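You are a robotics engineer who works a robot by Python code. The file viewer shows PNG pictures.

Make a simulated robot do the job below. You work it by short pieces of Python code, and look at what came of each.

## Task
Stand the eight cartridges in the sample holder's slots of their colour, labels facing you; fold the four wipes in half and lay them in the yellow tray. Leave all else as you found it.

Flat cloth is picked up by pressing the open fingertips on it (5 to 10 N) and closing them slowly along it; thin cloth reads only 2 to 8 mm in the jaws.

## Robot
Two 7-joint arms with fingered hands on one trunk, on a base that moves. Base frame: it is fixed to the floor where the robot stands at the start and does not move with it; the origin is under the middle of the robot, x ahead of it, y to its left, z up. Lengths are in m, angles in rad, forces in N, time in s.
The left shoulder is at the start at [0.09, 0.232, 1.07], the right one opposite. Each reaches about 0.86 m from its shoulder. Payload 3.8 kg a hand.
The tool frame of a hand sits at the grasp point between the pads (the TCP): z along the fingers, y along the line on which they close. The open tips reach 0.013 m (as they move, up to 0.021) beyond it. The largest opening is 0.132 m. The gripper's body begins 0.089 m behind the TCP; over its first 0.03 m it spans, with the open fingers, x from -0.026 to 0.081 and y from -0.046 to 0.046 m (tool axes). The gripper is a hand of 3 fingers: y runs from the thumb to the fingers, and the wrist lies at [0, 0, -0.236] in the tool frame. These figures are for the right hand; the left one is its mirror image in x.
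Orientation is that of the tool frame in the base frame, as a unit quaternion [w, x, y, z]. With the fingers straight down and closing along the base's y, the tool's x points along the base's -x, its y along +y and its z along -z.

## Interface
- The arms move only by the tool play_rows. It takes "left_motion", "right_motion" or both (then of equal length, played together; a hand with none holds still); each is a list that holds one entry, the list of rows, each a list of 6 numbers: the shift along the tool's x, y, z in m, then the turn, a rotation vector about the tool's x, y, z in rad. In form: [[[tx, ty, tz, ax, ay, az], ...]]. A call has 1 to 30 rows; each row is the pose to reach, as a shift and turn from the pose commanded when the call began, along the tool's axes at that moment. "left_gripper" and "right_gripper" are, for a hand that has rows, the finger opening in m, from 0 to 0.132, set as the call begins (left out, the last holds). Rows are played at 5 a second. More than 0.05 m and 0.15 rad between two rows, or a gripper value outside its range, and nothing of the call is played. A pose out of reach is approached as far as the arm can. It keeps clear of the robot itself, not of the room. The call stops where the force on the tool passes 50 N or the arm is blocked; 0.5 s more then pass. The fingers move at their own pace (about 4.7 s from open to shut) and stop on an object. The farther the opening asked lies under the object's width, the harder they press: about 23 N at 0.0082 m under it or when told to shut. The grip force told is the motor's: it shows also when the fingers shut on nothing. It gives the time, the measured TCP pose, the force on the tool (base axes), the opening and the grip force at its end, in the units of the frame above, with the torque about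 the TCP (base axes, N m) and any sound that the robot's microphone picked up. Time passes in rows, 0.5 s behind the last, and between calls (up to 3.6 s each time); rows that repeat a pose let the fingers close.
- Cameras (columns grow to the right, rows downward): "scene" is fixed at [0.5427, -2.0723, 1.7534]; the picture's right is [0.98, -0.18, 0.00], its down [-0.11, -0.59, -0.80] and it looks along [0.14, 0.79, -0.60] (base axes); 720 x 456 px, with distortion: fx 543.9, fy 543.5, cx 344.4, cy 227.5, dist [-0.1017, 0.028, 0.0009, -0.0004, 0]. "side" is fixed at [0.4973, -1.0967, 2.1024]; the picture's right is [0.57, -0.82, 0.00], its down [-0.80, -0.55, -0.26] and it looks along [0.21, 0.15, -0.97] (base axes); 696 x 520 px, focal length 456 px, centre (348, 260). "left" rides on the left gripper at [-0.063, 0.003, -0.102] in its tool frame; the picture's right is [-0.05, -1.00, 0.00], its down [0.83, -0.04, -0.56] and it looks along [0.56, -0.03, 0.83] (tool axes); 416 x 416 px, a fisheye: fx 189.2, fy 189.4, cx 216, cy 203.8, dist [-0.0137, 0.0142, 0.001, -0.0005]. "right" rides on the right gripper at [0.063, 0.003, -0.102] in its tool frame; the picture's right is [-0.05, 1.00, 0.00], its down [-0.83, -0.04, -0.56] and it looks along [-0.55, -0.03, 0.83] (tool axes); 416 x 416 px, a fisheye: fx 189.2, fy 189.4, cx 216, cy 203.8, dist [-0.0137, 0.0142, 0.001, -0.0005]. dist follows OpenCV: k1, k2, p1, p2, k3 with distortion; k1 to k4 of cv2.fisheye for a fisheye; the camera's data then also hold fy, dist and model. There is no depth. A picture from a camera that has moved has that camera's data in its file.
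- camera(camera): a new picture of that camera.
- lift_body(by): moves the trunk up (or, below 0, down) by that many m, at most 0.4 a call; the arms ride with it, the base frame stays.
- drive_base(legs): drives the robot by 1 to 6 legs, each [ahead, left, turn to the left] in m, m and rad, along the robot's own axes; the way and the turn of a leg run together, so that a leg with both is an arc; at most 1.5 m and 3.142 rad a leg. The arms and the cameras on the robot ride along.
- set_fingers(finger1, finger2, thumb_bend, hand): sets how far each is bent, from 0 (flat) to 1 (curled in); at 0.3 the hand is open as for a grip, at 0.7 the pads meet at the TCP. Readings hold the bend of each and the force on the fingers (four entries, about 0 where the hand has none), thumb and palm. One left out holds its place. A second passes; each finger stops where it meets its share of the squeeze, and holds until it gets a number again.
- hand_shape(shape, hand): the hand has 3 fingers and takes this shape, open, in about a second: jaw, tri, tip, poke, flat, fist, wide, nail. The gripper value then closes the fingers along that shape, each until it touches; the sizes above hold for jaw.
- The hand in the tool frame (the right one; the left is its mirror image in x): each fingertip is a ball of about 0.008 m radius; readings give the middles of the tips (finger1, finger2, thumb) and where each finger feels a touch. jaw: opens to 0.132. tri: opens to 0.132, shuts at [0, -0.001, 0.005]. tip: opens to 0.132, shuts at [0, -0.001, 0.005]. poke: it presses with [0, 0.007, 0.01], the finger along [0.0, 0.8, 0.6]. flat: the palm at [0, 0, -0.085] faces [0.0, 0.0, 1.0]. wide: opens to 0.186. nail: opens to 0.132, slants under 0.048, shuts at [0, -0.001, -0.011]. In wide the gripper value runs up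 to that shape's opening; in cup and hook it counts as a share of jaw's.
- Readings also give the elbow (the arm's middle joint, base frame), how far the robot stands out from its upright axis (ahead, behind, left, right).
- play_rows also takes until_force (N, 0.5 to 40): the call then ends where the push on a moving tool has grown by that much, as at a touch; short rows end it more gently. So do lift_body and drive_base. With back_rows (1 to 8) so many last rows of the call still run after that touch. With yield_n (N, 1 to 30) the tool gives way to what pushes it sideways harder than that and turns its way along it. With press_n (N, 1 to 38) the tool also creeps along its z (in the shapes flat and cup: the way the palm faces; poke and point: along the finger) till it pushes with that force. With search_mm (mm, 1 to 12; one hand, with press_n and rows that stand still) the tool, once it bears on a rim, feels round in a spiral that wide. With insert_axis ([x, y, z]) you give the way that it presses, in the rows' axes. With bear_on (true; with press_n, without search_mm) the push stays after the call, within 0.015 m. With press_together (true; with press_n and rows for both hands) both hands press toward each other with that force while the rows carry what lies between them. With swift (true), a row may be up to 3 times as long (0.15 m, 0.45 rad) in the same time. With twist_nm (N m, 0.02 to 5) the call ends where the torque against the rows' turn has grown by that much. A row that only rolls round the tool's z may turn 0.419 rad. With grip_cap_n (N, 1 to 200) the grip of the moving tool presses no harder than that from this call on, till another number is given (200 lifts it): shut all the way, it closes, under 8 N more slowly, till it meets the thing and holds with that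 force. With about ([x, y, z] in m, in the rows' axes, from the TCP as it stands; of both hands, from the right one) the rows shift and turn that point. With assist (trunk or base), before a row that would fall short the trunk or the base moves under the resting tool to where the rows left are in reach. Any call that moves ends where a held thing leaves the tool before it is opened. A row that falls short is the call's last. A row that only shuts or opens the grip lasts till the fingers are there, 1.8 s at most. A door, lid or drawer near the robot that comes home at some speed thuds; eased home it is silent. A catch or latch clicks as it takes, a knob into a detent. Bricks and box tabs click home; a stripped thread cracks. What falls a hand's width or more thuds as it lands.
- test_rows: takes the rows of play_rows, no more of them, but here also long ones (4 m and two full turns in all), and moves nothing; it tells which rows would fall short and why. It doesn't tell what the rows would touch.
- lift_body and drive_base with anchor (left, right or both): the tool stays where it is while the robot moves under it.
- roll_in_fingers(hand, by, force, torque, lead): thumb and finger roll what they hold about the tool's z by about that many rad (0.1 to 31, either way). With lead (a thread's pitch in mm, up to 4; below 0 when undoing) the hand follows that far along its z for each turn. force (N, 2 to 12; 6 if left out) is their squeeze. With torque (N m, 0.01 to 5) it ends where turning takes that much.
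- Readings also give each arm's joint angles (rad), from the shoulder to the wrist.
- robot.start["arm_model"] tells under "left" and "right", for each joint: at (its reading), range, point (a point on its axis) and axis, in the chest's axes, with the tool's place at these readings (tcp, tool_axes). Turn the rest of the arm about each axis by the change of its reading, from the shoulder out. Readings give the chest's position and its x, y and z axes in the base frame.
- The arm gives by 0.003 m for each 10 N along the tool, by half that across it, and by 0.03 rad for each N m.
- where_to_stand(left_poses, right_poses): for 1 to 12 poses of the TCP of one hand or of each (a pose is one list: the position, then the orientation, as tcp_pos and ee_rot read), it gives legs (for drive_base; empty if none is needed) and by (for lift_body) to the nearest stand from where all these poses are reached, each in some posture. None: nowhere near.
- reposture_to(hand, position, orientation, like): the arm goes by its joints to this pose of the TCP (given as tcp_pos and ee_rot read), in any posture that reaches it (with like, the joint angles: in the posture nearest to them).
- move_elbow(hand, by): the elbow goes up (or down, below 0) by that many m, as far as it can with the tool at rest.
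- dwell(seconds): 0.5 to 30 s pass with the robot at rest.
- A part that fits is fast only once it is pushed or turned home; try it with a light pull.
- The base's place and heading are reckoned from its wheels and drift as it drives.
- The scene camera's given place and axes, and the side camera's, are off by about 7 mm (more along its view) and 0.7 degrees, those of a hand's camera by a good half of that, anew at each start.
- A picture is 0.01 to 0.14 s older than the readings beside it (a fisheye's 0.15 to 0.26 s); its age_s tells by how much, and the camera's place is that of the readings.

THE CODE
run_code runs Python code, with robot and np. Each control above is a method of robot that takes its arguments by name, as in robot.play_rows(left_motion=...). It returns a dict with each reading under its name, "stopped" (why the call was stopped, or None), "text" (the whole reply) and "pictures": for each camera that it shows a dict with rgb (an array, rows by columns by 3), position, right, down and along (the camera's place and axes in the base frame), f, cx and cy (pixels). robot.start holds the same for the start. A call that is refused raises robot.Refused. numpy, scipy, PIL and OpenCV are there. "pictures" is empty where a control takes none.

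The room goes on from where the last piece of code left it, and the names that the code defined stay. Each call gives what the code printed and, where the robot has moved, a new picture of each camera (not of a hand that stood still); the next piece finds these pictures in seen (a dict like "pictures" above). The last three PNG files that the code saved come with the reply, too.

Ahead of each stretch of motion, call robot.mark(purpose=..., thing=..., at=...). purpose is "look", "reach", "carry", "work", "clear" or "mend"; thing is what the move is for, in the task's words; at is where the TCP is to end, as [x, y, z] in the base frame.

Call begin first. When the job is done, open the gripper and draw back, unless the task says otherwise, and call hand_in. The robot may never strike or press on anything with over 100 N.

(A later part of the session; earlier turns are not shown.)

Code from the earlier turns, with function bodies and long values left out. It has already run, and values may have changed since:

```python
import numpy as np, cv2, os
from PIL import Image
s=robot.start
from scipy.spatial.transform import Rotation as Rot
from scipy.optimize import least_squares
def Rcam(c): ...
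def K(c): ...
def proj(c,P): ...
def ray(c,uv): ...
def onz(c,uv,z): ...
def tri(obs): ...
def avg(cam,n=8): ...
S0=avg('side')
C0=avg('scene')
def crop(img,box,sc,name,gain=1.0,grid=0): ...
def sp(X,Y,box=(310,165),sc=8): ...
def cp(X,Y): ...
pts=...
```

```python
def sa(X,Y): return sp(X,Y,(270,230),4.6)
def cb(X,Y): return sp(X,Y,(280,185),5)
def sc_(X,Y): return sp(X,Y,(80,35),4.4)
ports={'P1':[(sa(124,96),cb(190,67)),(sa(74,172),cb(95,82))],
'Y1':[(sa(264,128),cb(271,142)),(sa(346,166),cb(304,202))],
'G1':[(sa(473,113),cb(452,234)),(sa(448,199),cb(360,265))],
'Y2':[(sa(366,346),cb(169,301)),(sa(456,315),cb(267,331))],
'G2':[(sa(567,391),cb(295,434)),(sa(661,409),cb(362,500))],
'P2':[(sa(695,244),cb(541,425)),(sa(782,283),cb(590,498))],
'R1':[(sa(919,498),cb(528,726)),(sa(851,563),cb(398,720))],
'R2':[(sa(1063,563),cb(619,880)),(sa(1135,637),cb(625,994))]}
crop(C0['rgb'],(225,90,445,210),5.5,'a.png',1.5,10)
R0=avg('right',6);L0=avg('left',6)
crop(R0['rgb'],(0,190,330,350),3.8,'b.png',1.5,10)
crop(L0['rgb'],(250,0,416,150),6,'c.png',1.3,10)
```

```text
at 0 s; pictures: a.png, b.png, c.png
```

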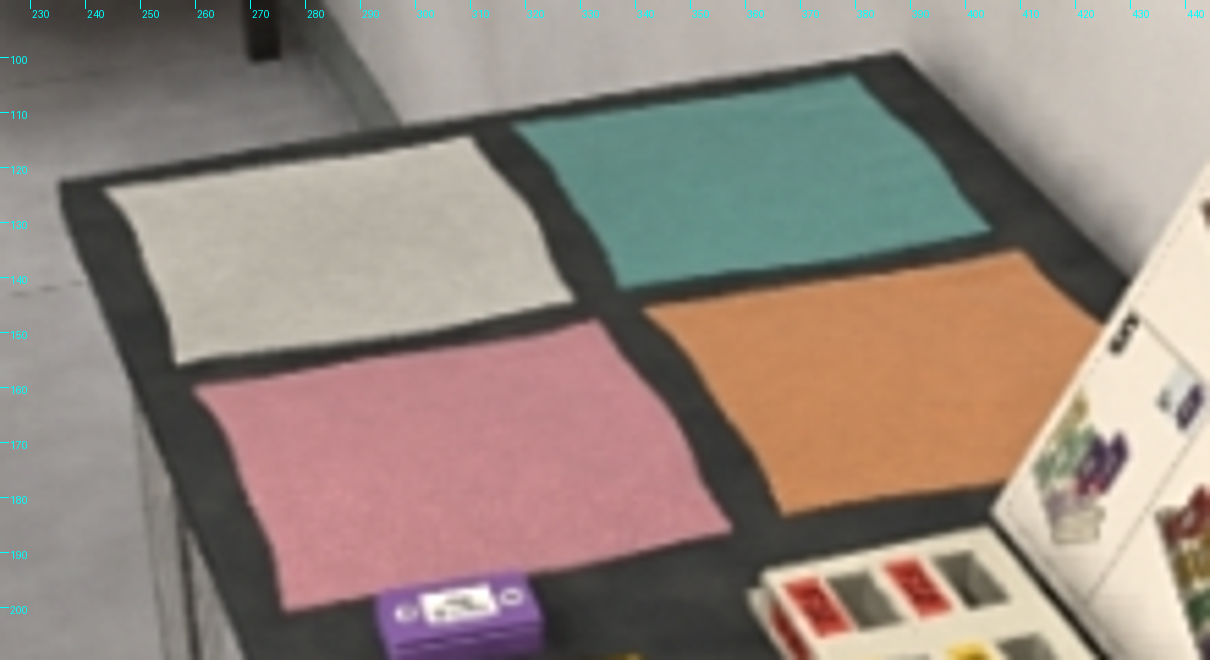

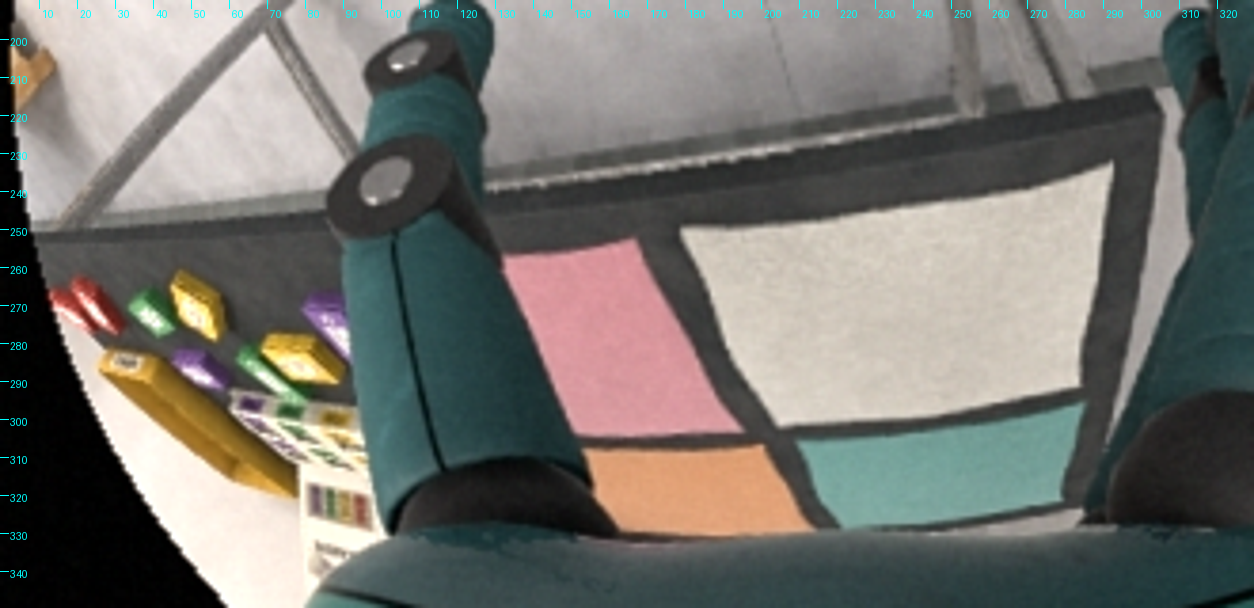

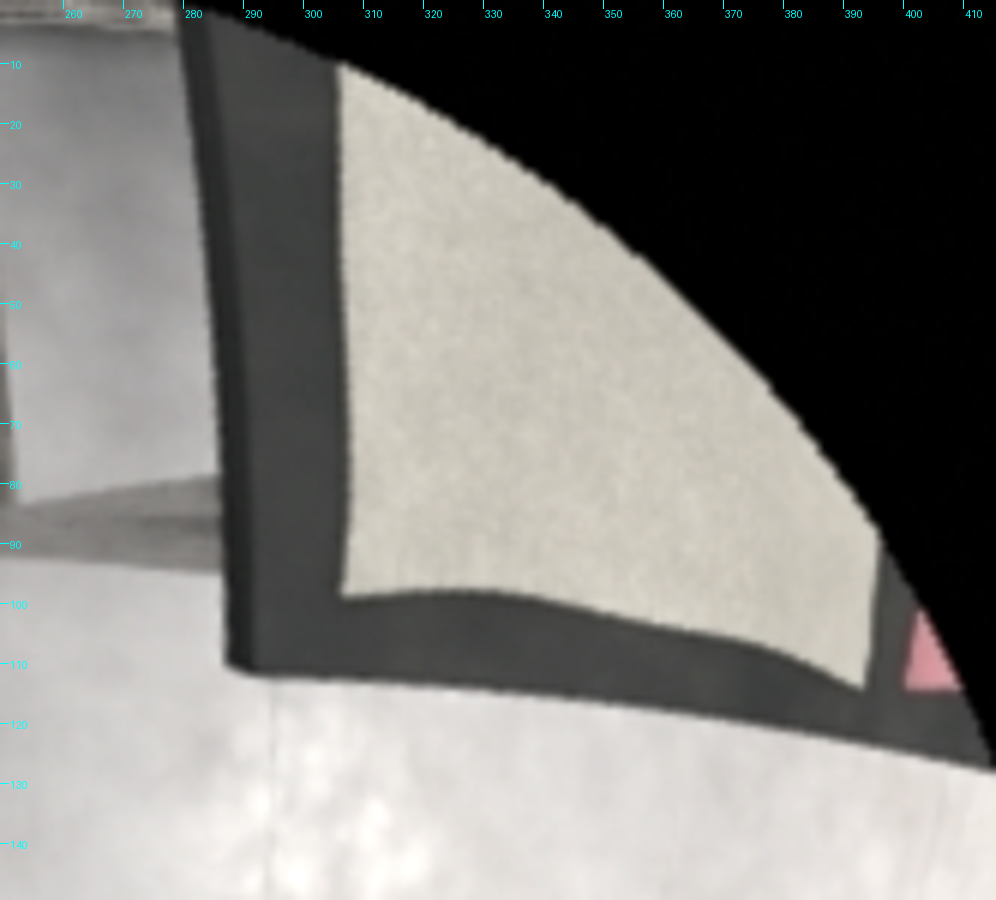

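```python
def cw(X,Y): return sp(X,Y,(225,90),5.5)
def rw(X,Y): return sp(X,Y,(0,190),3.8)
def lw(X,Y): return sp(X,Y,(250,0),6)
OB={} # name: (level, {cam:uv})
OB['wNL']=('t',dict(S=sc_(105,720),C=cw(103,189),R=rw(1114,160),L=lw(342,598)))
OB['wFL']=('t',dict(S=sc_(318,422),C=cw(470,136),R=rw(1080,386)))
OB['wFR']=('t',dict(S=sc_(627,573),C=cw(576,300),R=rw(779,427)))
OB['wNR']=('t',dict(S=sc_(426,885),C=cw(176,364),R=rw(680,227),L=lw(864,690)))
OB['pNL']=('t',dict(S=sc_(469,899),C=cw(193,386),R=rw(636,238),L=lw(904,690)))
OB['pFL']=('t',dict(S=sc_(667,585),C=cw(597,318),R=rw(744,432)))
OB['pFR']=('t',dict(S=sc_(991,742),C=cw(733,531)))
OB['pNR']=('t',dict(S=sc_(800,1069),C=cw(284,611)))
OB['tNL']=('t',dict(S=sc_(335,381),C=cw(513,125),R=rw(1084,402)))
OB['tFL']=('t',dict(S=sc_(529,106),C=cw(853,74)))
OB['tFR']=('t',dict(S=sc_(828,246),C=cw(993,230)))
OB['tNR']=('t',dict(S=sc_(641,531),C=cw(620,290),R=rw(795,441)))
OB['oNL']=('t',dict(S=sc_(684,542),C=cw(642,310),R=rw(764,445)))
OB['oFL']=('t',dict(S=sc_(869,258),C=cw(1019,250)))
OB['oNR']=('t',dict(S=sc_(1005,698),C=cw(782,516)))
OB['TNL']=('t',dict(S=sc_(49,739),C=cw(58,182),L=lw(257,676)))
OB['TFL']=('t',dict(S=sc_(526,39),C=cw(899,51)))
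for k,v in ports.items():
    for i in (0,1): OB[k+str(i)]=('c',dict(S=v[i][0],C=v[i][1]))
for k,(a,b) in pts.items():
    if k[0] in 'hl' and k not in('hNR','hNL'): OB[k]=('h',dict(S=a,C=b))
cams0=dict(S=S0,C=C0,R=R0,L=L0)
def adj(c,p):
    d=dict(c); R=Rot.from_rotvec(p[3:]).as_matrix()
    d['position']=c['position']+p[:3]
    for k in('right','down','along'): d[k]=R@c[k]
    return d
names=list(OB); cn=list(cams0)
x0=np.r_[np.zeros(24),.857,.878,.891,np.ravel([onz(S0,OB[n][1]['S'],.87)[0,:2] for n in names])]
def unpack(x):
    cs={k:adj(cams0[k],x[6*i:6*i+6]) for i,k in enumerate(cn)}
    z=dict(t=x[24],c=x[25],h=x[26])
    P={n:np.r_[x[27+2*i:29+2*i],z[OB[n][0]]] for i,n in enumerate(names)}
    return cs,z,P
def res(x):
    cs,z,P=unpack(x); r=[]
    for n in names:
        for k,uv in OB[n][1].items(): r+=list((proj(cs[k],P[n])[0]-uv)/0.35)
    for i,k in enumerate(cn):
        f=1 if k in'SC' else .7
        r+=list(x[6*i:6*i+3]/(.005*f))+list(x[6*i+3:6*i+6]/(.008*f))
    return np.array(r)
o=least_squares(res,x0); cs,zz,P=unpack(o.x)
print(zz,np.std(o.fun)); print(o.x[:24].reshape(4,6))
SC=cs['S'];CC=cs['C']
for n in names: print(n,P[n])
for k in ports:
    d=P[k+'1']-P[k+'0']; print(k,(P[k+'0']+P[k+'1'])/2,np.linalg.norm(d),np.degrees(np.arctan2(d[1],d[0])))
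print('R2 corners',onz(SC,[sa(1076,519),sa(1177,622),sa(1117,683),sa(1020,577)],zz['c']))
cc=onz(CC,[cb(558,857),cb(681,860),cb(691,1018),cb(558,1016)],zz['c']);print(cc,np.linalg.norm(cc-np.roll(cc,1,0),axis=1))
cc=onz(CC,[cb(371,679),cb(557,685),cb(557,773),cb(366,766)],zz['c']);print(cc,np.linalg.norm(cc-np.roll(cc,1,0),axis=1))
cc=onz(CC,[cp(531,567),cp(594,556),cp(667,655),cp(602,668)],zz['h']);print(cc,np.linalg.norm(cc-np.roll(cc,1,0),axis=1))
cc=onz(CC,[cp(701,531),cp(765,519),cp(840,613),cp(777,628)],zz['h']);print(cc,np.linalg.norm(cc-np.roll(cc,1,0),axis=1))
print('table',onz(SC,[(525,416),(598,217.5)],zz['t']))
print('card',tri([(SC,sp(176,52,(335,65),6.5)),(CC,sp(627,27,(280,90),3.5))]),tri([(SC,sp(1190,486,(335,65),6.5)),(CC,sp(939,274,(280,90),3.5))]),tri([(SC,sp(858,1052,(335,65),6.5)),(CC,sp(686,626,(280,90),3.5))]),tri([(SC,sp(13,672,(335,65),6.5)),(CC,sp(438,327,(280,90),3.5))]))
for a,b in [((886,510),(888,630)),((1114,608),(1074,826)),((985,958),(622,975)),((744,850),(474,750))]:
    print('tray',tri([(SC,sp(*a,(260,60),3.5)),(CC,sp(*b,(280,90),3.5))]))
```

```text
{'t': np.float64(0.847162295669574), 'c': np.float64(0.8673108320750929), 'h': np.float64(0.8790308292497262)} 0.4720427707278735
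[[-0.0006  0.0026  0.0039 -0.0062 -0.001   0.0032]
 [ 0.0019 -0.0002 -0.0036 -0.0034  0.0036 -0.0079]
 [ 0.0003 -0.0022  0.0054  0.0036  0.0021 -0.0011]
 [-0.001   0.0011 -0.0055  0.0072  0.002  -0.0024]]
wNL [ 0.5134 -0.2123  0.8472]
wFL [ 0.7663 -0.1805  0.8472]
wFR [ 0.7996 -0.4291  0.8472]
wNR [ 0.5484 -0.4619  0.8472]
pNL [ 0.5572 -0.4908  0.8472]
pFL [ 0.8082 -0.4581  0.8472]
pFR [ 0.8418 -0.7077  0.8472]
pNR [ 0.5902 -0.7394  0.8472]
tNL [ 0.7977 -0.1692  0.8472]
tFL [ 1.0507 -0.1352  0.8472]
tFR [ 1.0828 -0.3864  0.8472]
tNR [ 0.8295 -0.4181  0.8472]
oNL [ 0.8392 -0.4469  0.8472]
oFL [ 1.0918 -0.4165  0.8472]
oNR [ 0.8724 -0.697   0.8472]
TNL [ 0.4829 -0.1886  0.8472]
TFL [ 1.0943 -0.0971  0.8472]
P10 [ 0.7078 -0.7787  0.8673]
P11 [ 0.6519 -0.7825  0.8673]
Y10 [ 0.7407 -0.861   0.8673]
Y11 [ 0.7493 -0.9167  0.8673]
G10 [ 0.8213 -0.9609  0.8673]
G11 [ 0.7679 -0.9785  0.8673]
Y20 [ 0.6655 -0.9889  0.8673]
Y21 [ 0.7113 -1.0224  0.8673]
G20 [ 0.7113 -1.102   0.8673]
G21 [ 0.7341 -1.1537  0.8673]
P20 [ 0.8301 -1.1173  0.8673]
P21 [ 0.8398 -1.1727  0.8673]
R10 [ 0.7765 -1.3062  0.8673]
R11 [ 0.722  -1.2926  0.8673]
R20 [ 0.7925 -1.3946  0.8673]
R21 [ 0.7798 -1.4497  0.8673]
hFL [ 0.9662 -0.7775  0.879 ]
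hFR [ 1.0166 -1.1056  0.879 ]
lR1 [ 0.8587 -0.8358  0.879 ]
lR2 [ 0.9149 -0.8275  0.879 ]
lY1 [ 0.8713 -0.9168  0.879 ]
lY2 [ 0.9268 -0.909   0.879 ]
lG1 [ 0.8835 -0.9988  0.879 ]
lG2 [ 0.9396 -0.9908  0.879 ]
lP1 [ 0.8965 -1.0804  0.879 ]
lP2 [ 0.9521 -1.0719  0.879 ]
P1 [ 0.6798 -0.7806  0.8673] 0.05605938497208936 -176.02991808067506
Y1 [ 0.745  -0.8889  0.8673] 0.05643905089120077 -81.20914254818481
G1 [ 0.7946 -0.9697  0.8673] 0.05622867766896543 -161.8452455653595
Y2 [ 0.6884 -1.0057  0.8673] 0.056699650735958305 -36.18643510571932
G2 [ 0.7227 -1.1279  0.8673] 0.056459081333414 -66.17741951835649
P2 [ 0.8349 -1.145   0.8673] 0.05626923109339744 -80.00398023817846
R1 [ 0.7492 -1.2994  0.8673] 0.05618989115552016 165.97634305342302
R2 [ 0.7861 -1.4222  0.8673] 0.05655282736189375 -103.01878435457701
R2 corners [[ 0.8188 -1.388   0.8673]
 [ 0.801  -1.4653  0.8673]
 [ 0.7513 -1.4537  0.8673]
 [ 0.7712 -1.3778  0.8673]]
[[ 0.771  -1.3785  0.8673]
 [ 0.8202 -1.3899  0.8673]
 [ 0.8019 -1.466   0.8673]
 [ 0.7514 -1.4549  0.8673]] [0.0789 0.0505 0.0783 0.0517]
[[ 0.7154 -1.2665  0.8673]
 [ 0.7946 -1.2856  0.8673]
 [ 0.782  -1.3345  0.8673]
 [ 0.7033 -1.3152  0.8673]] [0.0502 0.0815 0.0506 0.081 ]
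[[ 0.9067 -1.0529  0.879 ]
 [ 0.928  -1.0513  0.879 ]
 [ 0.936  -1.1025  0.879 ]
 [ 0.9144 -1.1046  0.879 ]] [0.0523 0.0214 0.0518 0.0217]
[[ 0.9656 -1.0456  0.879 ]
 [ 0.9878 -1.0437  0.879 ]
 [ 0.9958 -1.0934  0.879 ]
 [ 0.9739 -1.0966  0.879 ]] [0.0517 0.0224 0.0504 0.0221]
table [[ 0.69   -1.5348  0.8472]
 [ 1.2983 -1.4408  0.8472]]
card (array([ 1.1383, -0.6973,  1.1095]), [array([-0.1,  0.1]), array([0.1, 0. ])]) (array([ 1.1992, -1.1152,  1.1129]), [array([ 0.1, -0.1]), array([-0.2,  0.2])]) (array([ 1.0524, -1.1373,  0.8497]), [array([ 0., -0.]), array([-0. ,  0.1])]) (array([ 0.9874, -0.7194,  0.8481]), [array([-0.2,  0.2]), array([ 0.2, -0. ])])
tray (array([ 1.1645, -1.2113,  0.8909]), [array([ 0.1, -0.1]), array([-0.1,  0.1])])
tray (array([ 1.1957, -1.4032,  0.8922]), [array([ 0.1, -0.1]), array([-0.3,  0.2])])
tray (array([ 0.8874, -1.4519,  0.8912]), [array([-0.7,  0.8]), array([ 1.3, -0.4])])
tray (array([ 0.8569, -1.2603,  0.8857]), [array([-0.4,  0.5]), array([ 0.7, -0.2])])
at 0 s; pictures: none, as the robot has not moved
```

```python
TH=np.radians(8.75); O=np.array([0.4829,-0.1886,0.])
RT=Rot.from_euler('z',TH).as_matrix()
def w2t(p): return (np.array(p)-O)@RT
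def t2w(p): return np.array(p)@RT.T+O
for n in names: 
    if n[0] in 'wptoTlh': print(n,w2t(P[n]))
CART={}
for k in ports:
    d=w2t(P[k+'1'])-w2t(P[k+'0']); c=w2t((P[k+'0']+P[k+'1'])/2); a=np.degrees(np.arctan2(d[1],d[0]))
    a=(a+90)%180-90; CART[k]=(c,a); print(k,c,round(a,1))
print(w2t([[1.1645,-1.2113,0.8909],[1.1957,-1.4032,.89],[0.8874,-1.4519,.89],[0.8569,-1.2603,.89]]))
print(w2t([[1.1383,-0.6973,1.1095],[1.1992,-1.1152,1.1129],[1.0524,-1.1373,.85],[0.9874,-0.7194,.85]]))
print('robot',w2t([0,0,0]))
crop(R0['rgb'],(60,140,400,360),3.6,'a.png',1.9,10)
crop(C0['rgb'],(20,0,260,310),3.6,'b.png',1.5,10)
crop(L0['rgb'],(0,130,416,400),3,'c.png',1.7,10)
```

```text
wNL [ 0.0265 -0.0281  0.8472]
wFL [ 0.2813 -0.0351  0.8472]
wFR [ 0.2765 -0.2859  0.8472]
wNR [ 0.0231 -0.2801  0.8472]
pNL [ 0.0275 -0.31    0.8472]
pFL [ 0.2805 -0.3159  0.8472]
pFR [ 0.2758 -0.5677  0.8472]
pNR [ 0.0223 -0.5607  0.8472]
tNL [ 0.3141 -0.0288  0.8472]
tFL [ 0.5693 -0.0336  0.8472]
tFR [ 0.5629 -0.2867  0.8472]
tNR [ 0.3077 -0.2796  0.8472]
oNL [ 0.3128 -0.3095  0.8472]
oFL [ 0.5671 -0.3178  0.8472]
oNR [ 0.3077 -0.5617  0.8472]
TNL [ 0.     -0.      0.8472]
TFL [ 0.6182 -0.0026  0.8472]
hFL [ 0.3881 -0.6555  0.879 ]
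hFR [ 0.388  -0.9875  0.879 ]
lR1 [ 0.2729 -0.6968  0.879 ]
lR2 [ 0.3297 -0.6972  0.879 ]
lY1 [ 0.2731 -0.7788  0.879 ]
lY2 [ 0.3291 -0.7795  0.879 ]
lG1 [ 0.2726 -0.8617  0.879 ]
lG2 [ 0.3294 -0.8623  0.879 ]
lP1 [ 0.2732 -0.9443  0.879 ]
lP2 [ 0.3293 -0.9444  0.879 ]
P1 [ 0.1046 -0.6151  0.8673] -4.8
Y1 [ 0.1526 -0.732   0.8673] -90.0
G1 [ 0.1893 -0.8194  0.8673] 9.4
Y2 [ 0.0788 -0.8388  0.8673] -44.9
G2 [ 0.0941 -0.9648  0.8673] -74.9
P2 [ 0.2025 -0.9988  0.8673] -88.8
R1 [ 0.0943 -1.1384  0.8673] -22.8
R2 [ 0.112  -1.2653  0.8673] 68.2
[[ 0.5181 -1.1145  0.8909]
 [ 0.5197 -1.3089  0.89  ]
 [ 0.2076 -1.3101  0.89  ]
 [ 0.2066 -1.1161  0.89  ]]
[[ 0.5704 -0.6025  1.1095]
 [ 0.567  -1.0248  1.1129]
 [ 0.4186 -1.0243  0.85  ]
 [ 0.4179 -0.6014  0.85  ]]
robot [-0.4486  0.2599  0.    ]
at 0 s; pictures: a.png, b.png, c.png
```

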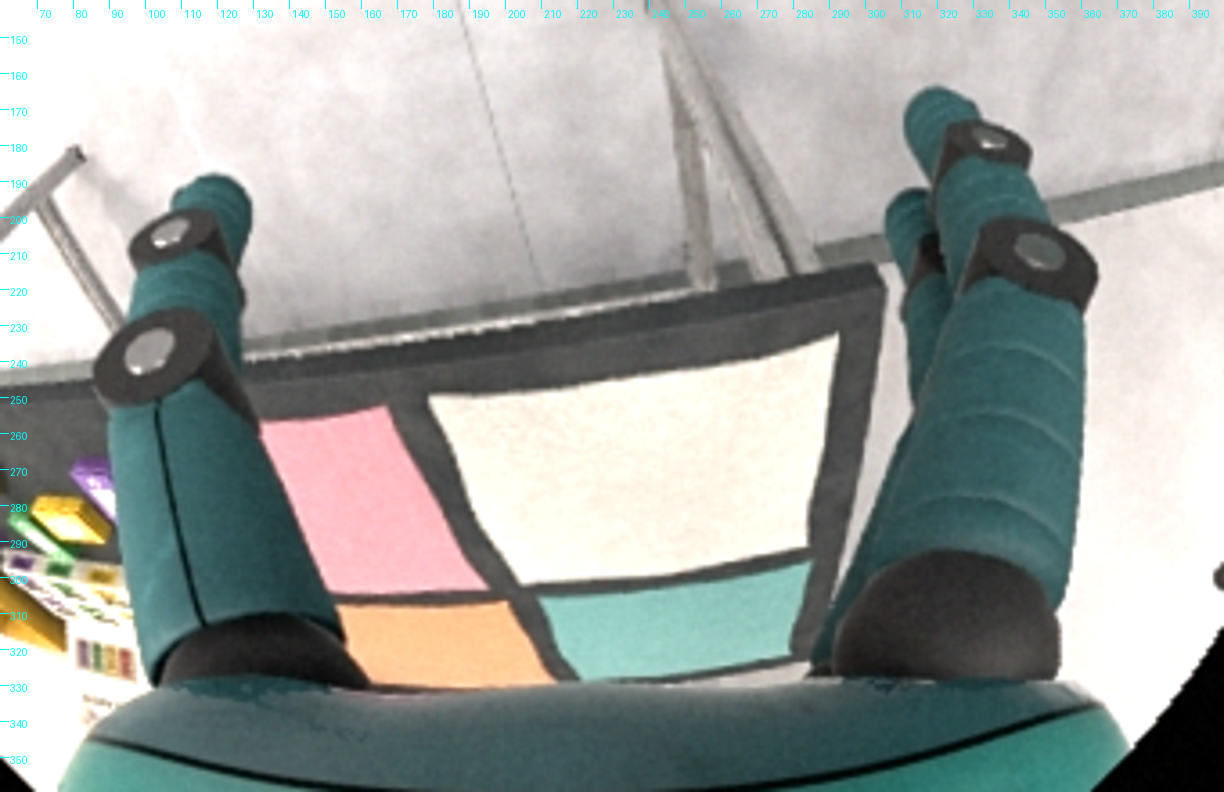

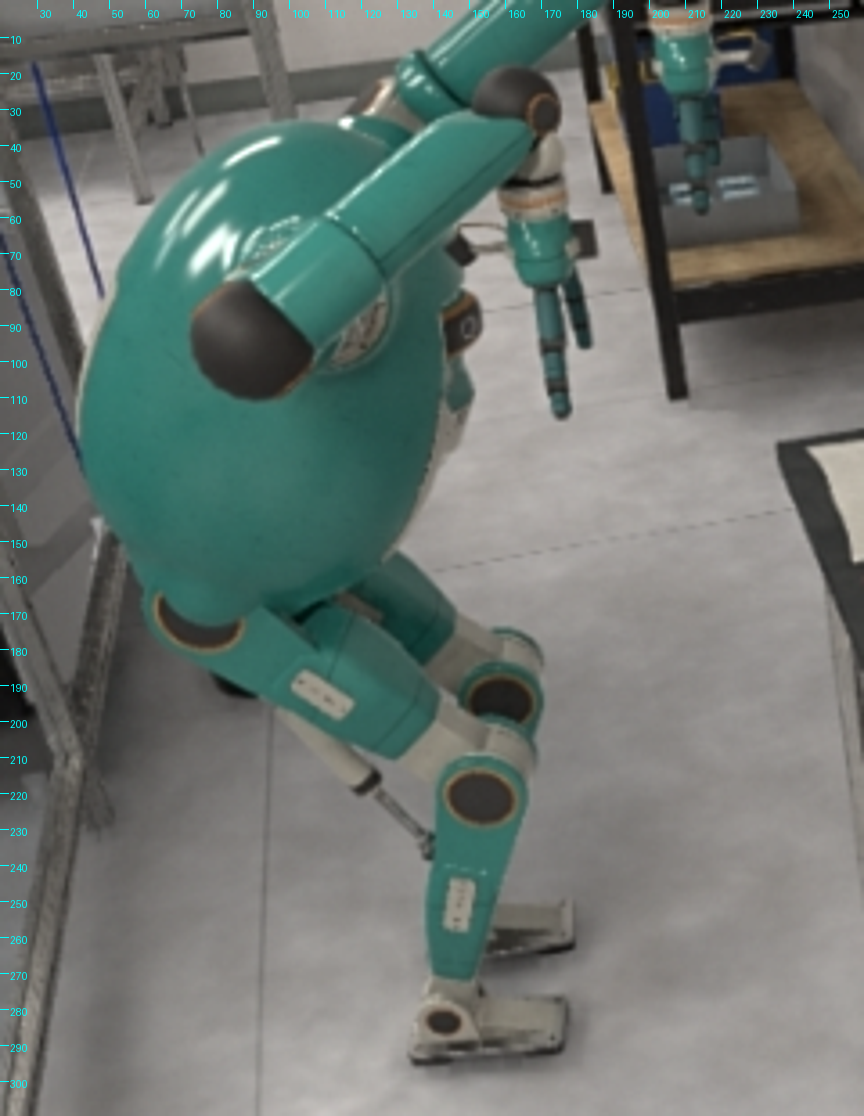

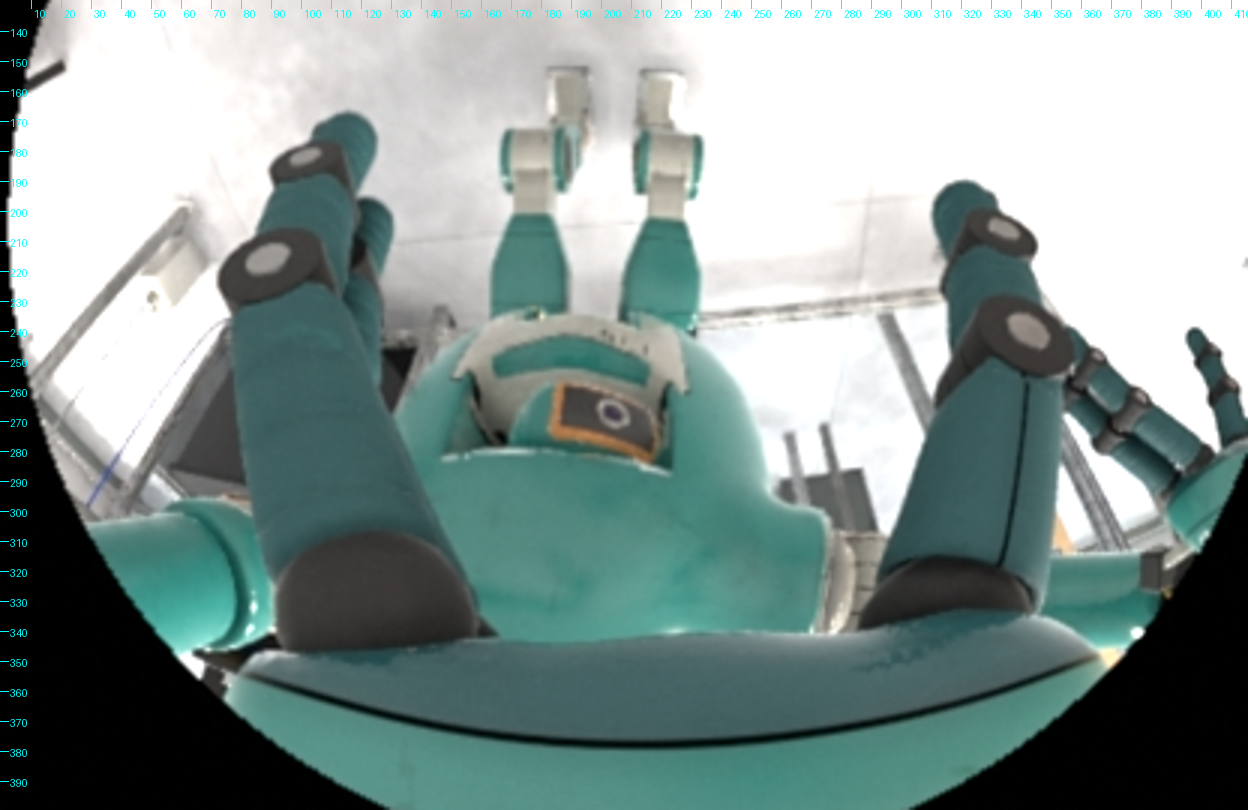

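```python
def q2R(q): return Rot.from_quat([q[1],q[2],q[3],q[0]]).as_matrix()
def R2q(R):
    q=Rot.from_matrix(R).as_quat(); return [float(q[3]),float(q[0]),float(q[1]),float(q[2])]
def totool(c,p,R):
    d=dict(c); d['position']=R.T@(c['position']-p)
    for k in('right','down','along'): d[k]=R.T@c[k]
    return d
Rr=q2R(s['right_ee_rot']);pr=np.array(s['right_tcp_pos'])
RTc=totool(s['pictures']['right'],pr,Rr); print({k:RTc[k] for k in('position','right','down','along')})
LTc=totool(s['pictures']['left'],np.array(s['left_tcp_pos']),q2R(s['left_ee_rot'])); print({k:LTc[k] for k in('position','right','down','along')})
def onplane(c,uv,p0,n):
    D=ray(c,uv); t=((np.array(p0)-c['position'])@n)/(D@n); return c['position']+D*t[:,None]
f=lambda X,Y: sp(X,Y,(60,140),3.6)
print('thumb',onplane(RTc,[f(213,212)],[0,0,0],np.array([1.,0,0])),onplane(RTc,[f(169,233)],[0.009,0,0],np.array([1.,0,0])),onplane(RTc,[f(149,349)],[0.0105,0,0],np.array([1.,0,0])),onplane(RTc,[f(255,680)],[0.011,0,0],np.array([1.,0,0])))
print('f1',onplane(RTc,[f(943,123)],[0.012,0,0],np.array([1.,0,0])),onplane(RTc,[f(988,138)],[0.021,0,0],np.array([1.,0,0])),onplane(RTc,[f(1039,250)],[0.0225,0,0],np.array([1.,0,0])),onplane(RTc,[f(946,640)],[0.023,0,0],np.array([1.,0,0])))
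print(proj(RTc,s['right_fingertips']), f(943,123),f(213,212))
AM=s['arm_model']
def fk(h,q,full=False):
    m=AM[h]; R=np.eye(3); t=np.zeros(3); pts=[]; ax=[]
    for i in range(7):
        a=np.array(m['axis'][i]);a=a/np.linalg.norm(a);p=np.array(m['point'][i])
        pts.append(R@p+t); ax.append(R@a)
        Ri=Rot.from_rotvec(a*(q[i]-m['at'][i])).as_matrix()
        t=R@(p-Ri@p)+t; R=R@Ri
    tp=R@np.array(m['tcp'])+t; TR=R@np.array(m['tool_axes']).T
    return (tp,TR,np.array(pts),np.array(ax)) if full else (tp,TR)
cp0=np.array(s['chest position']);cR0=np.array(s['chest axes']).T
for h in('left','right'):
    tp,TR,pp,_=fk(h,AM[h]['at'],True); print(h,cR0@tp+cp0,'\n',cR0@TR,'\n',pp@cR0.T+cp0)
# robot front
print('chest cam',tri([(CC,sp(480,320,(20,0),3.6)),(cs['L'],sp(612,412,(0,130),3))]))
print('knee',tri([(CC,sp(480,795,(20,0),3.6)),(cs['L'],sp(700,165,(0,130),3))]))
print('toe',onz(CC,[sp(566,1050,(20,0),3.6)],0))
print('fence',w2t(onz(CC,[sp(75,790,(20,0),3.6),(8,440)],0)),w2t(onz(SC,[(0,452),(118,520)],0)))
```

```text
{'position': array([ 0.0632,  0.0036, -0.1023]), 'right': array([-0.0526,  0.9986, -0.0013]), 'down': array([-0.83  , -0.0445, -0.556 ]), 'along': array([-0.5553, -0.0281,  0.8311])}
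{'position': array([-0.0641,  0.0043, -0.1019]), 'right': array([-0.051 , -0.9987,  0.0005]), 'down': array([ 0.8306, -0.0426, -0.5551]), 'along': array([ 0.5544, -0.0279,  0.8318])}
thumb [[ 0.     -0.0715  0.0052]] [[ 0.009  -0.0673 -0.0162]] [[ 0.0105 -0.0537 -0.0468]] [[ 0.011  -0.024  -0.0871]]
f1 [[0.012  0.0749 0.0063]] [[ 0.021   0.0682 -0.0181]] [[ 0.0225  0.0564 -0.0496]] [[ 0.023   0.0253 -0.0897]]
[[321.0956 174.5147]
 [314.855  204.3375]
 [114.3167 199.6537]] [321.4444 173.6667] [118.6667 198.3889]
left [ 0.4377 -0.0536  1.0916] 
 [[-0.9999 -0.0054  0.0026]
 [-0.0054  1.     -0.0085]
 [-0.0026 -0.0086 -0.9999]] 
 [[ 0.0637  0.1738  1.0419]
 [ 0.0896  0.2314  1.0698]
 [ 0.1676  0.2389  1.1265]
 [ 0.3512  0.2268  1.2604]
 [ 0.3944  0.1432  1.2934]
 [ 0.4371 -0.0516  1.3279]
 [ 0.4372 -0.0521  1.273 ]]
right [ 0.3097 -0.3638  1.0214] 
 [[-0.9999  0.0025 -0.0064]
 [ 0.0024  1.     -0.0036]
 [ 0.0064 -0.0036 -0.9999]] 
 [[ 0.0637 -0.174   1.0419]
 [ 0.0533 -0.2407  1.0562]
 [ 0.06   -0.3342  1.0802]
 [ 0.1003 -0.5465  1.1516]
 [ 0.178  -0.502   1.1955]
 [ 0.3112 -0.3629  1.2577]
 [ 0.3109 -0.3631  1.2027]]
chest cam (array([ 0.1864, -0.0388,  0.9481]), [array([-0.3, -0.3]), array([ 0.2, -0.7])])
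knee (array([ 0.0931, -0.1471,  0.4134]), [array([1. , 0.3]), array([-0.1,  0.9])])
toe [[ 0.1104 -0.1441 -0.    ]]
fence [[-1.0447  0.9507  0.    ]
 [-1.0401 -0.4916  0.    ]] [[-1.0431  0.3012  0.    ]
 [-1.0433 -0.2977  0.    ]]
at 0 s; pictures: none, as the robot has not moved
```

```python
from scipy.spatial.transform import Slerp
ZT=0.8472
A_=np.radians(20)
def Rz(a): return Rot.from_euler('z',a).as_matrix()
def pickR(ang):
    L=np.array([np.cos(ang),np.sin(ang),0]);Z=np.array([0,0,1.])
    z=-np.cos(A_)*Z-np.sin(A_)*L; x=-np.sin(A_)*Z+np.cos(A_)*L
    return np.c_[x,np.cross(z,x),z]
def placeR():
    z=np.array([np.cos(A_),0,-np.sin(A_)]);x=np.array([np.sin(A_),0,np.cos(A_)])
    return np.c_[x,np.cross(z,x),z]
def ik(h,q,p,R,it=40,qn=None):
    q=np.array(q,float); rg=np.array(AM[h]['range'])
    for _ in range(it):
        tp,TR,pp,ax=fk(h,q,True)
        e=np.r_[p-tp,0.3*Rot.from_matrix(R@TR.T).as_rotvec()]
        J=np.r_[np.cross(ax,tp-pp).T,0.3*ax.T]
        Jp=J.T@np.linalg.inv(J@J.T+1e-4*np.eye(6))
        dq=Jp@e
        mid=rg.mean(1);hw=(rg[:,1]-rg[:,0])/2; x=(q-mid)/hw
        dq+=(np.eye(7)-Jp@J)@(-0.05*x**5)
        dq*=min(1,0.2/max(np.abs(dq).max(),1e-9))
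        q=np.clip(q+dq,rg[:,0]+.02,rg[:,1]-.02)
        if np.linalg.norm(e)<2e-4 : break
    return q,np.linalg.norm(e)
def simpath(h,q,poses,base,cpos=cp0,cR=cR0,n=12):
    # poses in table frame; base=(u,v,heading)
    B=Rz(base[2]);b=np.array([base[0],base[1],0]); out=[]
    tp,TR=fk(h,q); 
    for p,R in poses:
        pc=cR.T@(B.T@(p-b)-cpos);Rc=cR.T@B.T@R
        sl=Slerp([0,1],Rot.from_matrix([TR,Rc])); em=0
        for t in np.linspace(0,1,n+1)[1:]:
            q,e=ik(h,q,tp+(pc-tp)*t,sl(t).as_matrix()); em=max(em,e)
        tp,TR=pc,Rc
        pp=fk(h,q,True)[2]
        out.append((q.copy(),em,B@(cR@pp[3]+cpos)+b))
    return out
SV=dict(R=-0.697,Y=-0.7793,G=-0.8619,P=-0.9444); SU=[0.300,0.3575]
order=[('R1',1),('Y1',1),('G1',1),('P2',1),('R2',0),('Y2',0),('G2',0),('P1',0)]
for base in [(-0.36,-0.72,0),(-0.30,-0.75,0)]:
    poses=[]
    for k,row in order:
        c,a=CART[k]; a=np.radians(a)
        poses+=[(np.array([c[0]+.017*np.cos(a),c[1]+.017*np.sin(a),ZT+.015]),pickR(a)),(np.array([SU[row],SV[k[0]],ZT+.07]),placeR())]
    print(base)
    for i,(q,e,el) in enumerate(simpath('right',s['right_joint angles'],poses,base)): print(order[i//2],q.round(2),round(e,4),el.round(2))
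```

```text
(-0.36, -0.72, 0)
('R1', 1) [-0.87  2.31  1.15  1.25 -0.96  1.62 -1.02] 0.0002 [-0.11 -1.2   1.14]
('R1', 1) [-0.95  2.55  1.41  1.79 -2.72  1.44  0.38] 0.3833 [-0.05 -1.15  1.13]
('Y1', 1) [-0.84  2.55  1.41  1.64 -1.06  1.01  1.  ] 0.3766 [-0.06 -1.14  1.16]
('Y1', 1) [-0.96  2.55  1.36  1.76 -2.76  1.23  0.34] 0.2641 [-0.05 -1.15  1.13]
('G1', 1) [-0.91  2.55  1.43  1.1  -1.01  1.67 -0.94] 0.2674 [-0.05 -1.14  1.14]
('G1', 1) [-0.95  2.55  1.28  1.74 -2.8   1.03  0.33] 0.2472 [-0.05 -1.15  1.13]
('P2', 1) [-0.86  2.44  1.18  1.3  -0.79  1.22  0.22] 0.1241 [-0.08 -1.17  1.15]
('P2', 1) [-0.87  2.55  1.12  1.74 -2.84  0.84  0.4 ] 0.034 [-0.06 -1.15  1.14]
('R2', 0) [-0.4   2.3   0.54  1.47 -1.27  1.36 -2.5 ] 0.0001 [-0.13 -1.2   1.19]
('R2', 0) [-0.94  2.55  1.41  1.95 -2.71  1.58  0.44] 0.3556 [-0.05 -1.15  1.14]
('Y2', 0) [-0.77  2.55  1.26  1.68 -0.84  1.23  0.02] 0.3226 [-0.06 -1.14  1.16]
('Y2', 0) [-0.94  2.55  1.35  1.94 -2.77  1.36  0.39] 0.2214 [-0.05 -1.15  1.13]
('G2', 0) [-0.8   2.24  1.22  1.77 -0.93  1.19  0.28] 0.1926 [-0.13 -1.21  1.15]
('G2', 0) [-0.9   2.55  1.24  1.96 -2.82  1.17  0.41] 0.0922 [-0.05 -1.15  1.14]
('P1', 0) [-0.84  2.55  1.5   1.4  -0.91  1.42 -0.25] 0.3613 [-0.06 -1.14  1.16]
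('P1', 0) [-0.76  2.52  0.99  1.99 -2.84  0.98  0.5 ] 0.33 [-0.07 -1.15  1.16]
(-0.3, -0.75, 0)
('R1', 1) [-0.79  2.13  1.15  1.63 -1.01  1.57 -0.81] 0.0002 [-0.1  -1.26  1.15]
('R1', 1) [-0.93  2.55  1.42  1.97 -2.68  1.67  0.49] 0.4056 [ 0.01 -1.17  1.14]
('Y1', 1) [-0.8   2.55  1.42  1.85 -1.16  0.95  1.24] 0.399 [ 0.   -1.17  1.16]
('Y1', 1) [-0.94  2.55  1.38  1.95 -2.75  1.45  0.41] 0.276 [ 0.01 -1.18  1.13]
('G1', 1) [-0.87  2.55  1.44  1.33 -0.98  1.59 -0.76] 0.2427 [ 0.   -1.17  1.15]
('G1', 1) [-0.92  2.55  1.29  1.96 -2.8   1.24  0.39] 0.2113 [ 0.01 -1.18  1.14]
('P2', 1) [-0.81  2.29  1.21  1.65 -0.92  1.13  0.44] 0.1207 [-0.05 -1.23  1.15]
('P2', 1) [-0.79  2.55  1.06  1.99 -2.84  1.05  0.48] 0.0255 [ 0.   -1.17  1.16]
('R2', 0) [-0.21  2.09  0.53  1.81 -1.44  1.51 -2.29] 0.0001 [-0.12 -1.27  1.17]
('R2', 0) [-0.92  2.55  1.43  2.14 -2.64  1.86  0.58] 0.4008 [ 0.01 -1.17  1.14]
('Y2', 0) [-0.72  2.55  1.26  1.93 -0.88  1.12  0.22] 0.3619 [-0.   -1.17  1.18]
('Y2', 0) [-0.93  2.55  1.38  2.13 -2.73  1.61  0.48] 0.2507 [ 0.01 -1.18  1.14]
('G2', 0) [-0.7   2.15  1.17  2.05 -1.    1.12  0.47] 0.2207 [-0.09 -1.26  1.16]
('G2', 0) [-0.89  2.55  1.27  2.16 -2.81  1.4   0.46] 0.109 [ 0.01 -1.17  1.14]
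('P1', 0) [-0.8   2.55  1.51  1.56 -0.9   1.33 -0.1 ] 0.3573 [ 0.   -1.17  1.17]
('P1', 0) [-0.67  2.54  0.94  2.21 -2.84  1.18  0.57] 0.3264 [-0.01 -1.17  1.17]
at 0 s; pictures: none, as the robot has not moved
```

```python
import time
def _rot(a,t):
    c,s_=np.cos(t),np.sin(t);x,y,z=a;C=1-c
    return np.array([[c+x*x*C,x*y*C-z*s_,x*z*C+y*s_],[y*x*C+z*s_,c+y*y*C,y*z*C-x*s_],[z*x*C-y*s_,z*y*C+x*s_,c+z*z*C]])
_M={h:(np.array(AM[h]['axis'])/np.linalg.norm(AM[h]['axis'],axis=1)[:,None],np.array(AM[h]['point']),np.array(AM[h]['at']),np.array(AM[h]['tcp']),Rot.from_matrix(np.array(AM[h]['tool_axes']).T).as_matrix(),np.array(AM[h]['range'])) for h in AM}
def fk(h,q,full=False):
    A,Pn,at,tc,TA,_=_M[h]; R=np.eye(3); t=np.zeros(3); pts=np.zeros((7,3)); ax=np.zeros((7,3))
    for i in range(7):
        pts[i]=R@Pn[i]+t; ax[i]=R@A[i]; Ri=_rot(A[i],q[i]-at[i])
        t=R@(Pn[i]-Ri@Pn[i])+t; R=R@Ri
    return (R@tc+t,R@TA,pts,ax) if full else (R@tc+t,R@TA)
def ik(h,q,p,R,it=60,null=0.05):
    q=np.array(q,float); rg=_M[h][5]; lo=rg[:,0]+.03;hi=rg[:,1]-.03;mid=rg.mean(1);hw=(rg[:,1]-rg[:,0])/2
    for k in range(it):
        tp,TR,pp,ax=fk(h,q,True)
        e=np.r_[p-tp,0.3*Rot.from_matrix(R@TR.T).as_rotvec()]
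        if np.linalg.norm(e)<2e-4 and k>2: break
        J=np.r_[np.cross(ax,tp-pp).T,0.3*ax.T]; w=np.ones(7)
        for _ in range(3):
            Jw=J*w; Jp=Jw.T@np.linalg.inv(Jw@Jw.T+1e-4*np.eye(6))
            dq=w*(Jp@e+(np.eye(7)-Jp@Jw)@(-null*((q-mid)/hw)**5*(k<10)))
            bad=((q<=lo+1e-6)&(dq<0))|((q>=hi-1e-6)&(dq>0))
            if not bad.any(): break
            w[bad]=0
        dq*=min(1,0.3/max(np.abs(dq).max(),1e-9)); q=np.clip(q+dq,lo,hi)
    return q,np.linalg.norm(e)
def allsol(h,p,R,base,cpos=cp0,cR=cR0,n=60):
    B=Rz(base[2]);b=np.array([base[0],base[1],0]);pc=cR.T@(B.T@(p-b)-cpos);Rc=cR.T@B.T@R
    rg=_M[h][5];rs=np.random.RandomState(0);out=[]
    for _ in range(n):
        q,e=ik(h,rs.uniform(rg[:,0],rg[:,1]),pc,Rc)
        if e<1e-3:
            el=B@(cR@fk(h,q,True)[2][3]+cpos)+b
            if all(np.abs(q-o[0]).max()>.35 for o in out): out.append((q,el,np.min(np.minimum(q-rg[:,0],rg[:,1]-q))))
    return sorted(out,key=lambda o:(round(o[0][4]/3),-o[1][2]))
base=(-0.36,-0.72,0)
for nm,p,R in [('place Rback',np.array([SU[1],SV['R'],ZT+.07]),placeR()),('place Pfront',np.array([SU[0],SV['P'],ZT+.07]),placeR()),('pick R1',poses[0][0],poses[0][1])]:
    print(nm)
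    for q,el,m in allsol('right',p,R,base): print(q.round(2),el.round(2),round(m,2))
```

```text
place Rback
[ 2.01  0.61 -1.48  1.57 -2.82  1.35  0.12] [ 0.06 -0.98  1.05] 0.04
[ 2.35  0.56 -1.95  1.57  0.55 -1.19 -2.67] [ 0.05 -0.94  1.14] 0.33
[ 2.07  0.61 -1.56  1.57  0.36 -1.33 -2.96] [ 0.06 -0.98  1.07] 0.04
[ 1.64  0.46 -0.94  1.56  0.   -1.42  2.82] [ 0.03 -0.97  0.94] 0.19
[ 1.28 -0.24 -0.07  1.54 -0.62 -1.15  1.97] [-0.08 -0.81  0.83] 0.16
[ 1.38  0.14 -0.47  1.55  2.8   1.34 -0.78] [-0.02 -0.91  0.85] 0.06
[ 1.28 -0.36  0.07  1.54  2.45  1.07 -1.29] [-0.1  -0.78  0.83] 0.04
place Pfront
[ 2.48  1.24 -2.31  2.13  0.15 -1.05 -2.52] [-0.04 -1.14  1.19] 0.25
[-0.71  2.54  0.93  1.99  0.23 -0.97 -2.6 ] [-0.06 -1.14  1.17] 0.03
[ 2.63 -0.33  2.54  2.12 -0.14 -1.04 -0.37] [-0.06 -0.72  1.14] 0.03
[ 1.87  1.38 -1.53  2.14  0.21 -1.12 -2.97] [-0.05 -1.2   1.09] 0.04
[ 1.35  1.25 -0.85  2.13  0.22 -1.2   2.94] [-0.07 -1.2   0.99] 0.06
[ 1.08  0.98 -0.44  2.12  0.18 -1.27  2.58] [-0.08 -1.17  0.89] 0.4
[ 1.18 -0.33  0.61  2.12 -0.16 -1.29  1.07] [-0.11 -0.81  0.81] 0.07
[ 0.99  0.11  0.21  2.11 -0.04 -1.34  1.59] [-0.11 -0.95  0.76] 0.4
pick R1
[ 2.43  0.36  2.2   1.44 -2.2  -1.53  0.87] [ 0.04 -0.93  1.16] 0.37
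[ 2.08  0.21  1.7   1.45 -1.79 -1.92  0.69] [ 0.05 -0.91  1.05] 0.08
[-0.48  2.48  0.44  1.27 -0.59  1.44 -1.2 ] [-0.09 -1.16  1.19] 0.08
[ 2.58  1.47 -2.45  1.43 -0.85  1.46 -1.06] [-0.1  -1.2   1.19] 0.11
[ 2.35  1.55 -2.09  1.44 -0.98  1.57 -0.97] [-0.1  -1.21  1.16] 0.44
[ 1.73  1.58 -1.23  1.45 -1.19  1.78 -0.86] [-0.11 -1.23  1.1 ] 0.23
[ 1.35  1.46 -0.64  1.43 -1.37  1.98 -0.8 ] [-0.11 -1.24  1.04] 0.03
[ 2.04  0.21  1.65  1.45  1.4   1.97 -2.46] [ 0.05 -0.91  1.04] 0.04
[-0.44  2.54  0.33  1.28  2.64 -1.41  1.89] [-0.09 -1.15  1.2 ] 0.03
[ 2.56  1.48 -2.42  1.43  2.28 -1.48  2.1 ] [-0.1  -1.2   1.18] 0.15
[-0.67  2.36  0.83  1.26  2.32 -1.55  2.06] [-0.1  -1.19  1.17] 0.2
[-0.93  2.3   1.24  1.25  2.15 -1.65  2.14] [-0.11 -1.2   1.14] 0.22
[ 1.69  1.57 -1.18  1.45  1.94 -1.79  2.28] [-0.11 -1.23  1.09] 0.21
at 0 s; pictures: none, as the robot has not moved
```

```python
def best(h,q0,p,R,base,cpos=cp0,cR=cR0,ret=False):
    B=Rz(base[2]);b=np.array([base[0],base[1],0]);pc=cR.T@(B.T@(p-b)-cpos);Rc=cR.T@B.T@R
    rg=_M[h][5]; q,e=ik(h,q0,pc,Rc)
    if e>1e-3: return -1,q,None
    res_=[]
    for sg in(1,-1):
        qq=q.copy(); prev=None
        for _ in range(25):
            tp,TR,pp,ax=fk(h,qq,True); J=np.r_[np.cross(ax,tp-pp).T,0.3*ax.T]
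            n=np.linalg.svd(J)[2][-1]
            if prev is None: n=n*sg
            elif n@prev<0: n=-n
            prev=n
            res_.append((np.min(np.minimum(qq-rg[:,0],rg[:,1]-qq)),qq.copy(),B@(cR@pp[3]+cpos)+b))
            q2=qq+0.12*n
            if (q2<rg[:,0]+.03).any() or (q2>rg[:,1]-.03).any(): break
            qq,e=ik(h,q2,pc,Rc,null=0)
            if e>1e-3: break
    res_=[r for r in res_ if r[2][2]>0.95] or [(-2,q,None)]
    return max(res_,key=lambda r:r[0])
qA=[2.35,0.8,-1.95,1.57,-2.5,1.1,0.47];qB=[1.3,0.7,-0.6,1.8,0.1,-1.3,2.6]
for dz in(0,0.12):
  for base in [(-0.36,-0.72,0),(-0.45,-0.72,0),(-0.36,-0.9,0),(-0.45,-0.9,0),(-0.45,-1.0,0)]:
    for nm,q0 in(('A',qA),('B',qB)):
        o=[]
        for col,row,zz_ in(('R',1,.07),('R',0,.07),('P',1,.07),('P',0,.07),('P',0,.13)):
            m,q,el=best('right',q0,np.array([SU[row],SV[col],ZT+zz_]),placeR(),base,cp0+[0,0,dz]); o.append((round(float(m),2),None if el is None else round(float(el[2]),2)))
        print(dz,base,nm,o)
```

```text
0 (-0.36, -0.72, 0) A [(0.37, 1.18), (0.36, 1.2), (-1.0, None), (-1.0, None), (0.12, 1.07)]
0 (-0.36, -0.72, 0) B [(0.11, 0.96), (-2.0, None), (0.23, 0.96), (0.17, 0.96), (0.36, 0.95)]
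0 (-0.45, -0.72, 0) A [(0.42, 1.13), (0.38, 1.17), (0.06, 1.06), (-1.0, None), (0.16, 1.1)]
0 (-0.45, -0.72, 0) B [(0.27, 0.96), (0.12, 0.96), (0.39, 0.96), (0.26, 0.96), (0.47, 0.96)]
0 (-0.36, -0.9, 0) A [(0.38, 1.07), (0.45, 1.11), (0.26, 1.2), (0.25, 1.22), (0.33, 1.23)]
0 (-0.36, -0.9, 0) B [(0.21, 0.96), (0.1, 0.96), (0.08, 0.97), (0.05, 0.95), (0.24, 0.96)]
0 (-0.45, -0.9, 0) A [(-1.0, None), (0.25, 1.04), (0.32, 1.15), (0.27, 1.19), (0.37, 1.21)]
0 (-0.45, -0.9, 0) B [(-1.0, None), (0.16, 1.0), (0.25, 0.96), (0.16, 0.96), (0.35, 0.96)]
0 (-0.45, -1.0, 0) A [(-1.0, None), (-1.0, None), (0.46, 1.12), (0.41, 1.15), (0.47, 1.17)]
0 (-0.45, -1.0, 0) B [(-1.0, None), (-1.0, None), (0.29, 0.96), (0.16, 0.96), (0.4, 0.95)]
0.12 (-0.36, -0.72, 0) A [(0.24, 1.22), (0.24, 1.24), (-1.0, None), (-1.0, None), (-1.0, None)]
0.12 (-0.36, -0.72, 0) B [(0.29, 0.95), (0.17, 0.95), (0.44, 0.95), (0.31, 0.96), (0.46, 0.95)]
0.12 (-0.45, -0.72, 0) A [(0.3, 1.17), (0.23, 1.21), (-1.0, None), (-1.0, None), (-1.0, None)]
0.12 (-0.45, -0.72, 0) B [(0.42, 0.98), (0.34, 0.96), (0.77, 0.95), (0.47, 0.96), (0.69, 0.96)]
0.12 (-0.36, -0.9, 0) A [(0.16, 1.09), (0.3, 1.14), (0.11, 1.24), (0.12, 1.26), (0.19, 1.31)]
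0.12 (-0.36, -0.9, 0) B [(0.03, 1.05), (0.14, 0.99), (0.27, 0.95), (0.13, 0.96), (0.34, 0.96)]
0.12 (-0.45, -0.9, 0) A [(-1.0, None), (-1.0, None), (0.17, 1.2), (0.12, 1.23), (0.18, 1.27)]
0.12 (-0.45, -0.9, 0) B [(-1.0, None), (-1.0, None), (0.55, 0.96), (0.34, 0.95), (0.56, 0.96)]
0.12 (-0.45, -1.0, 0) A [(-1.0, None), (-1.0, None), (0.33, 1.14), (0.29, 1.19), (0.36, 1.24)]
0.12 (-0.45, -1.0, 0) B [(-1.0, None), (-1.0, None), (0.36, 1.0), (0.41, 0.96), (0.46, 0.97)]
at 0 s; pictures: none, as the robot has not moved
```

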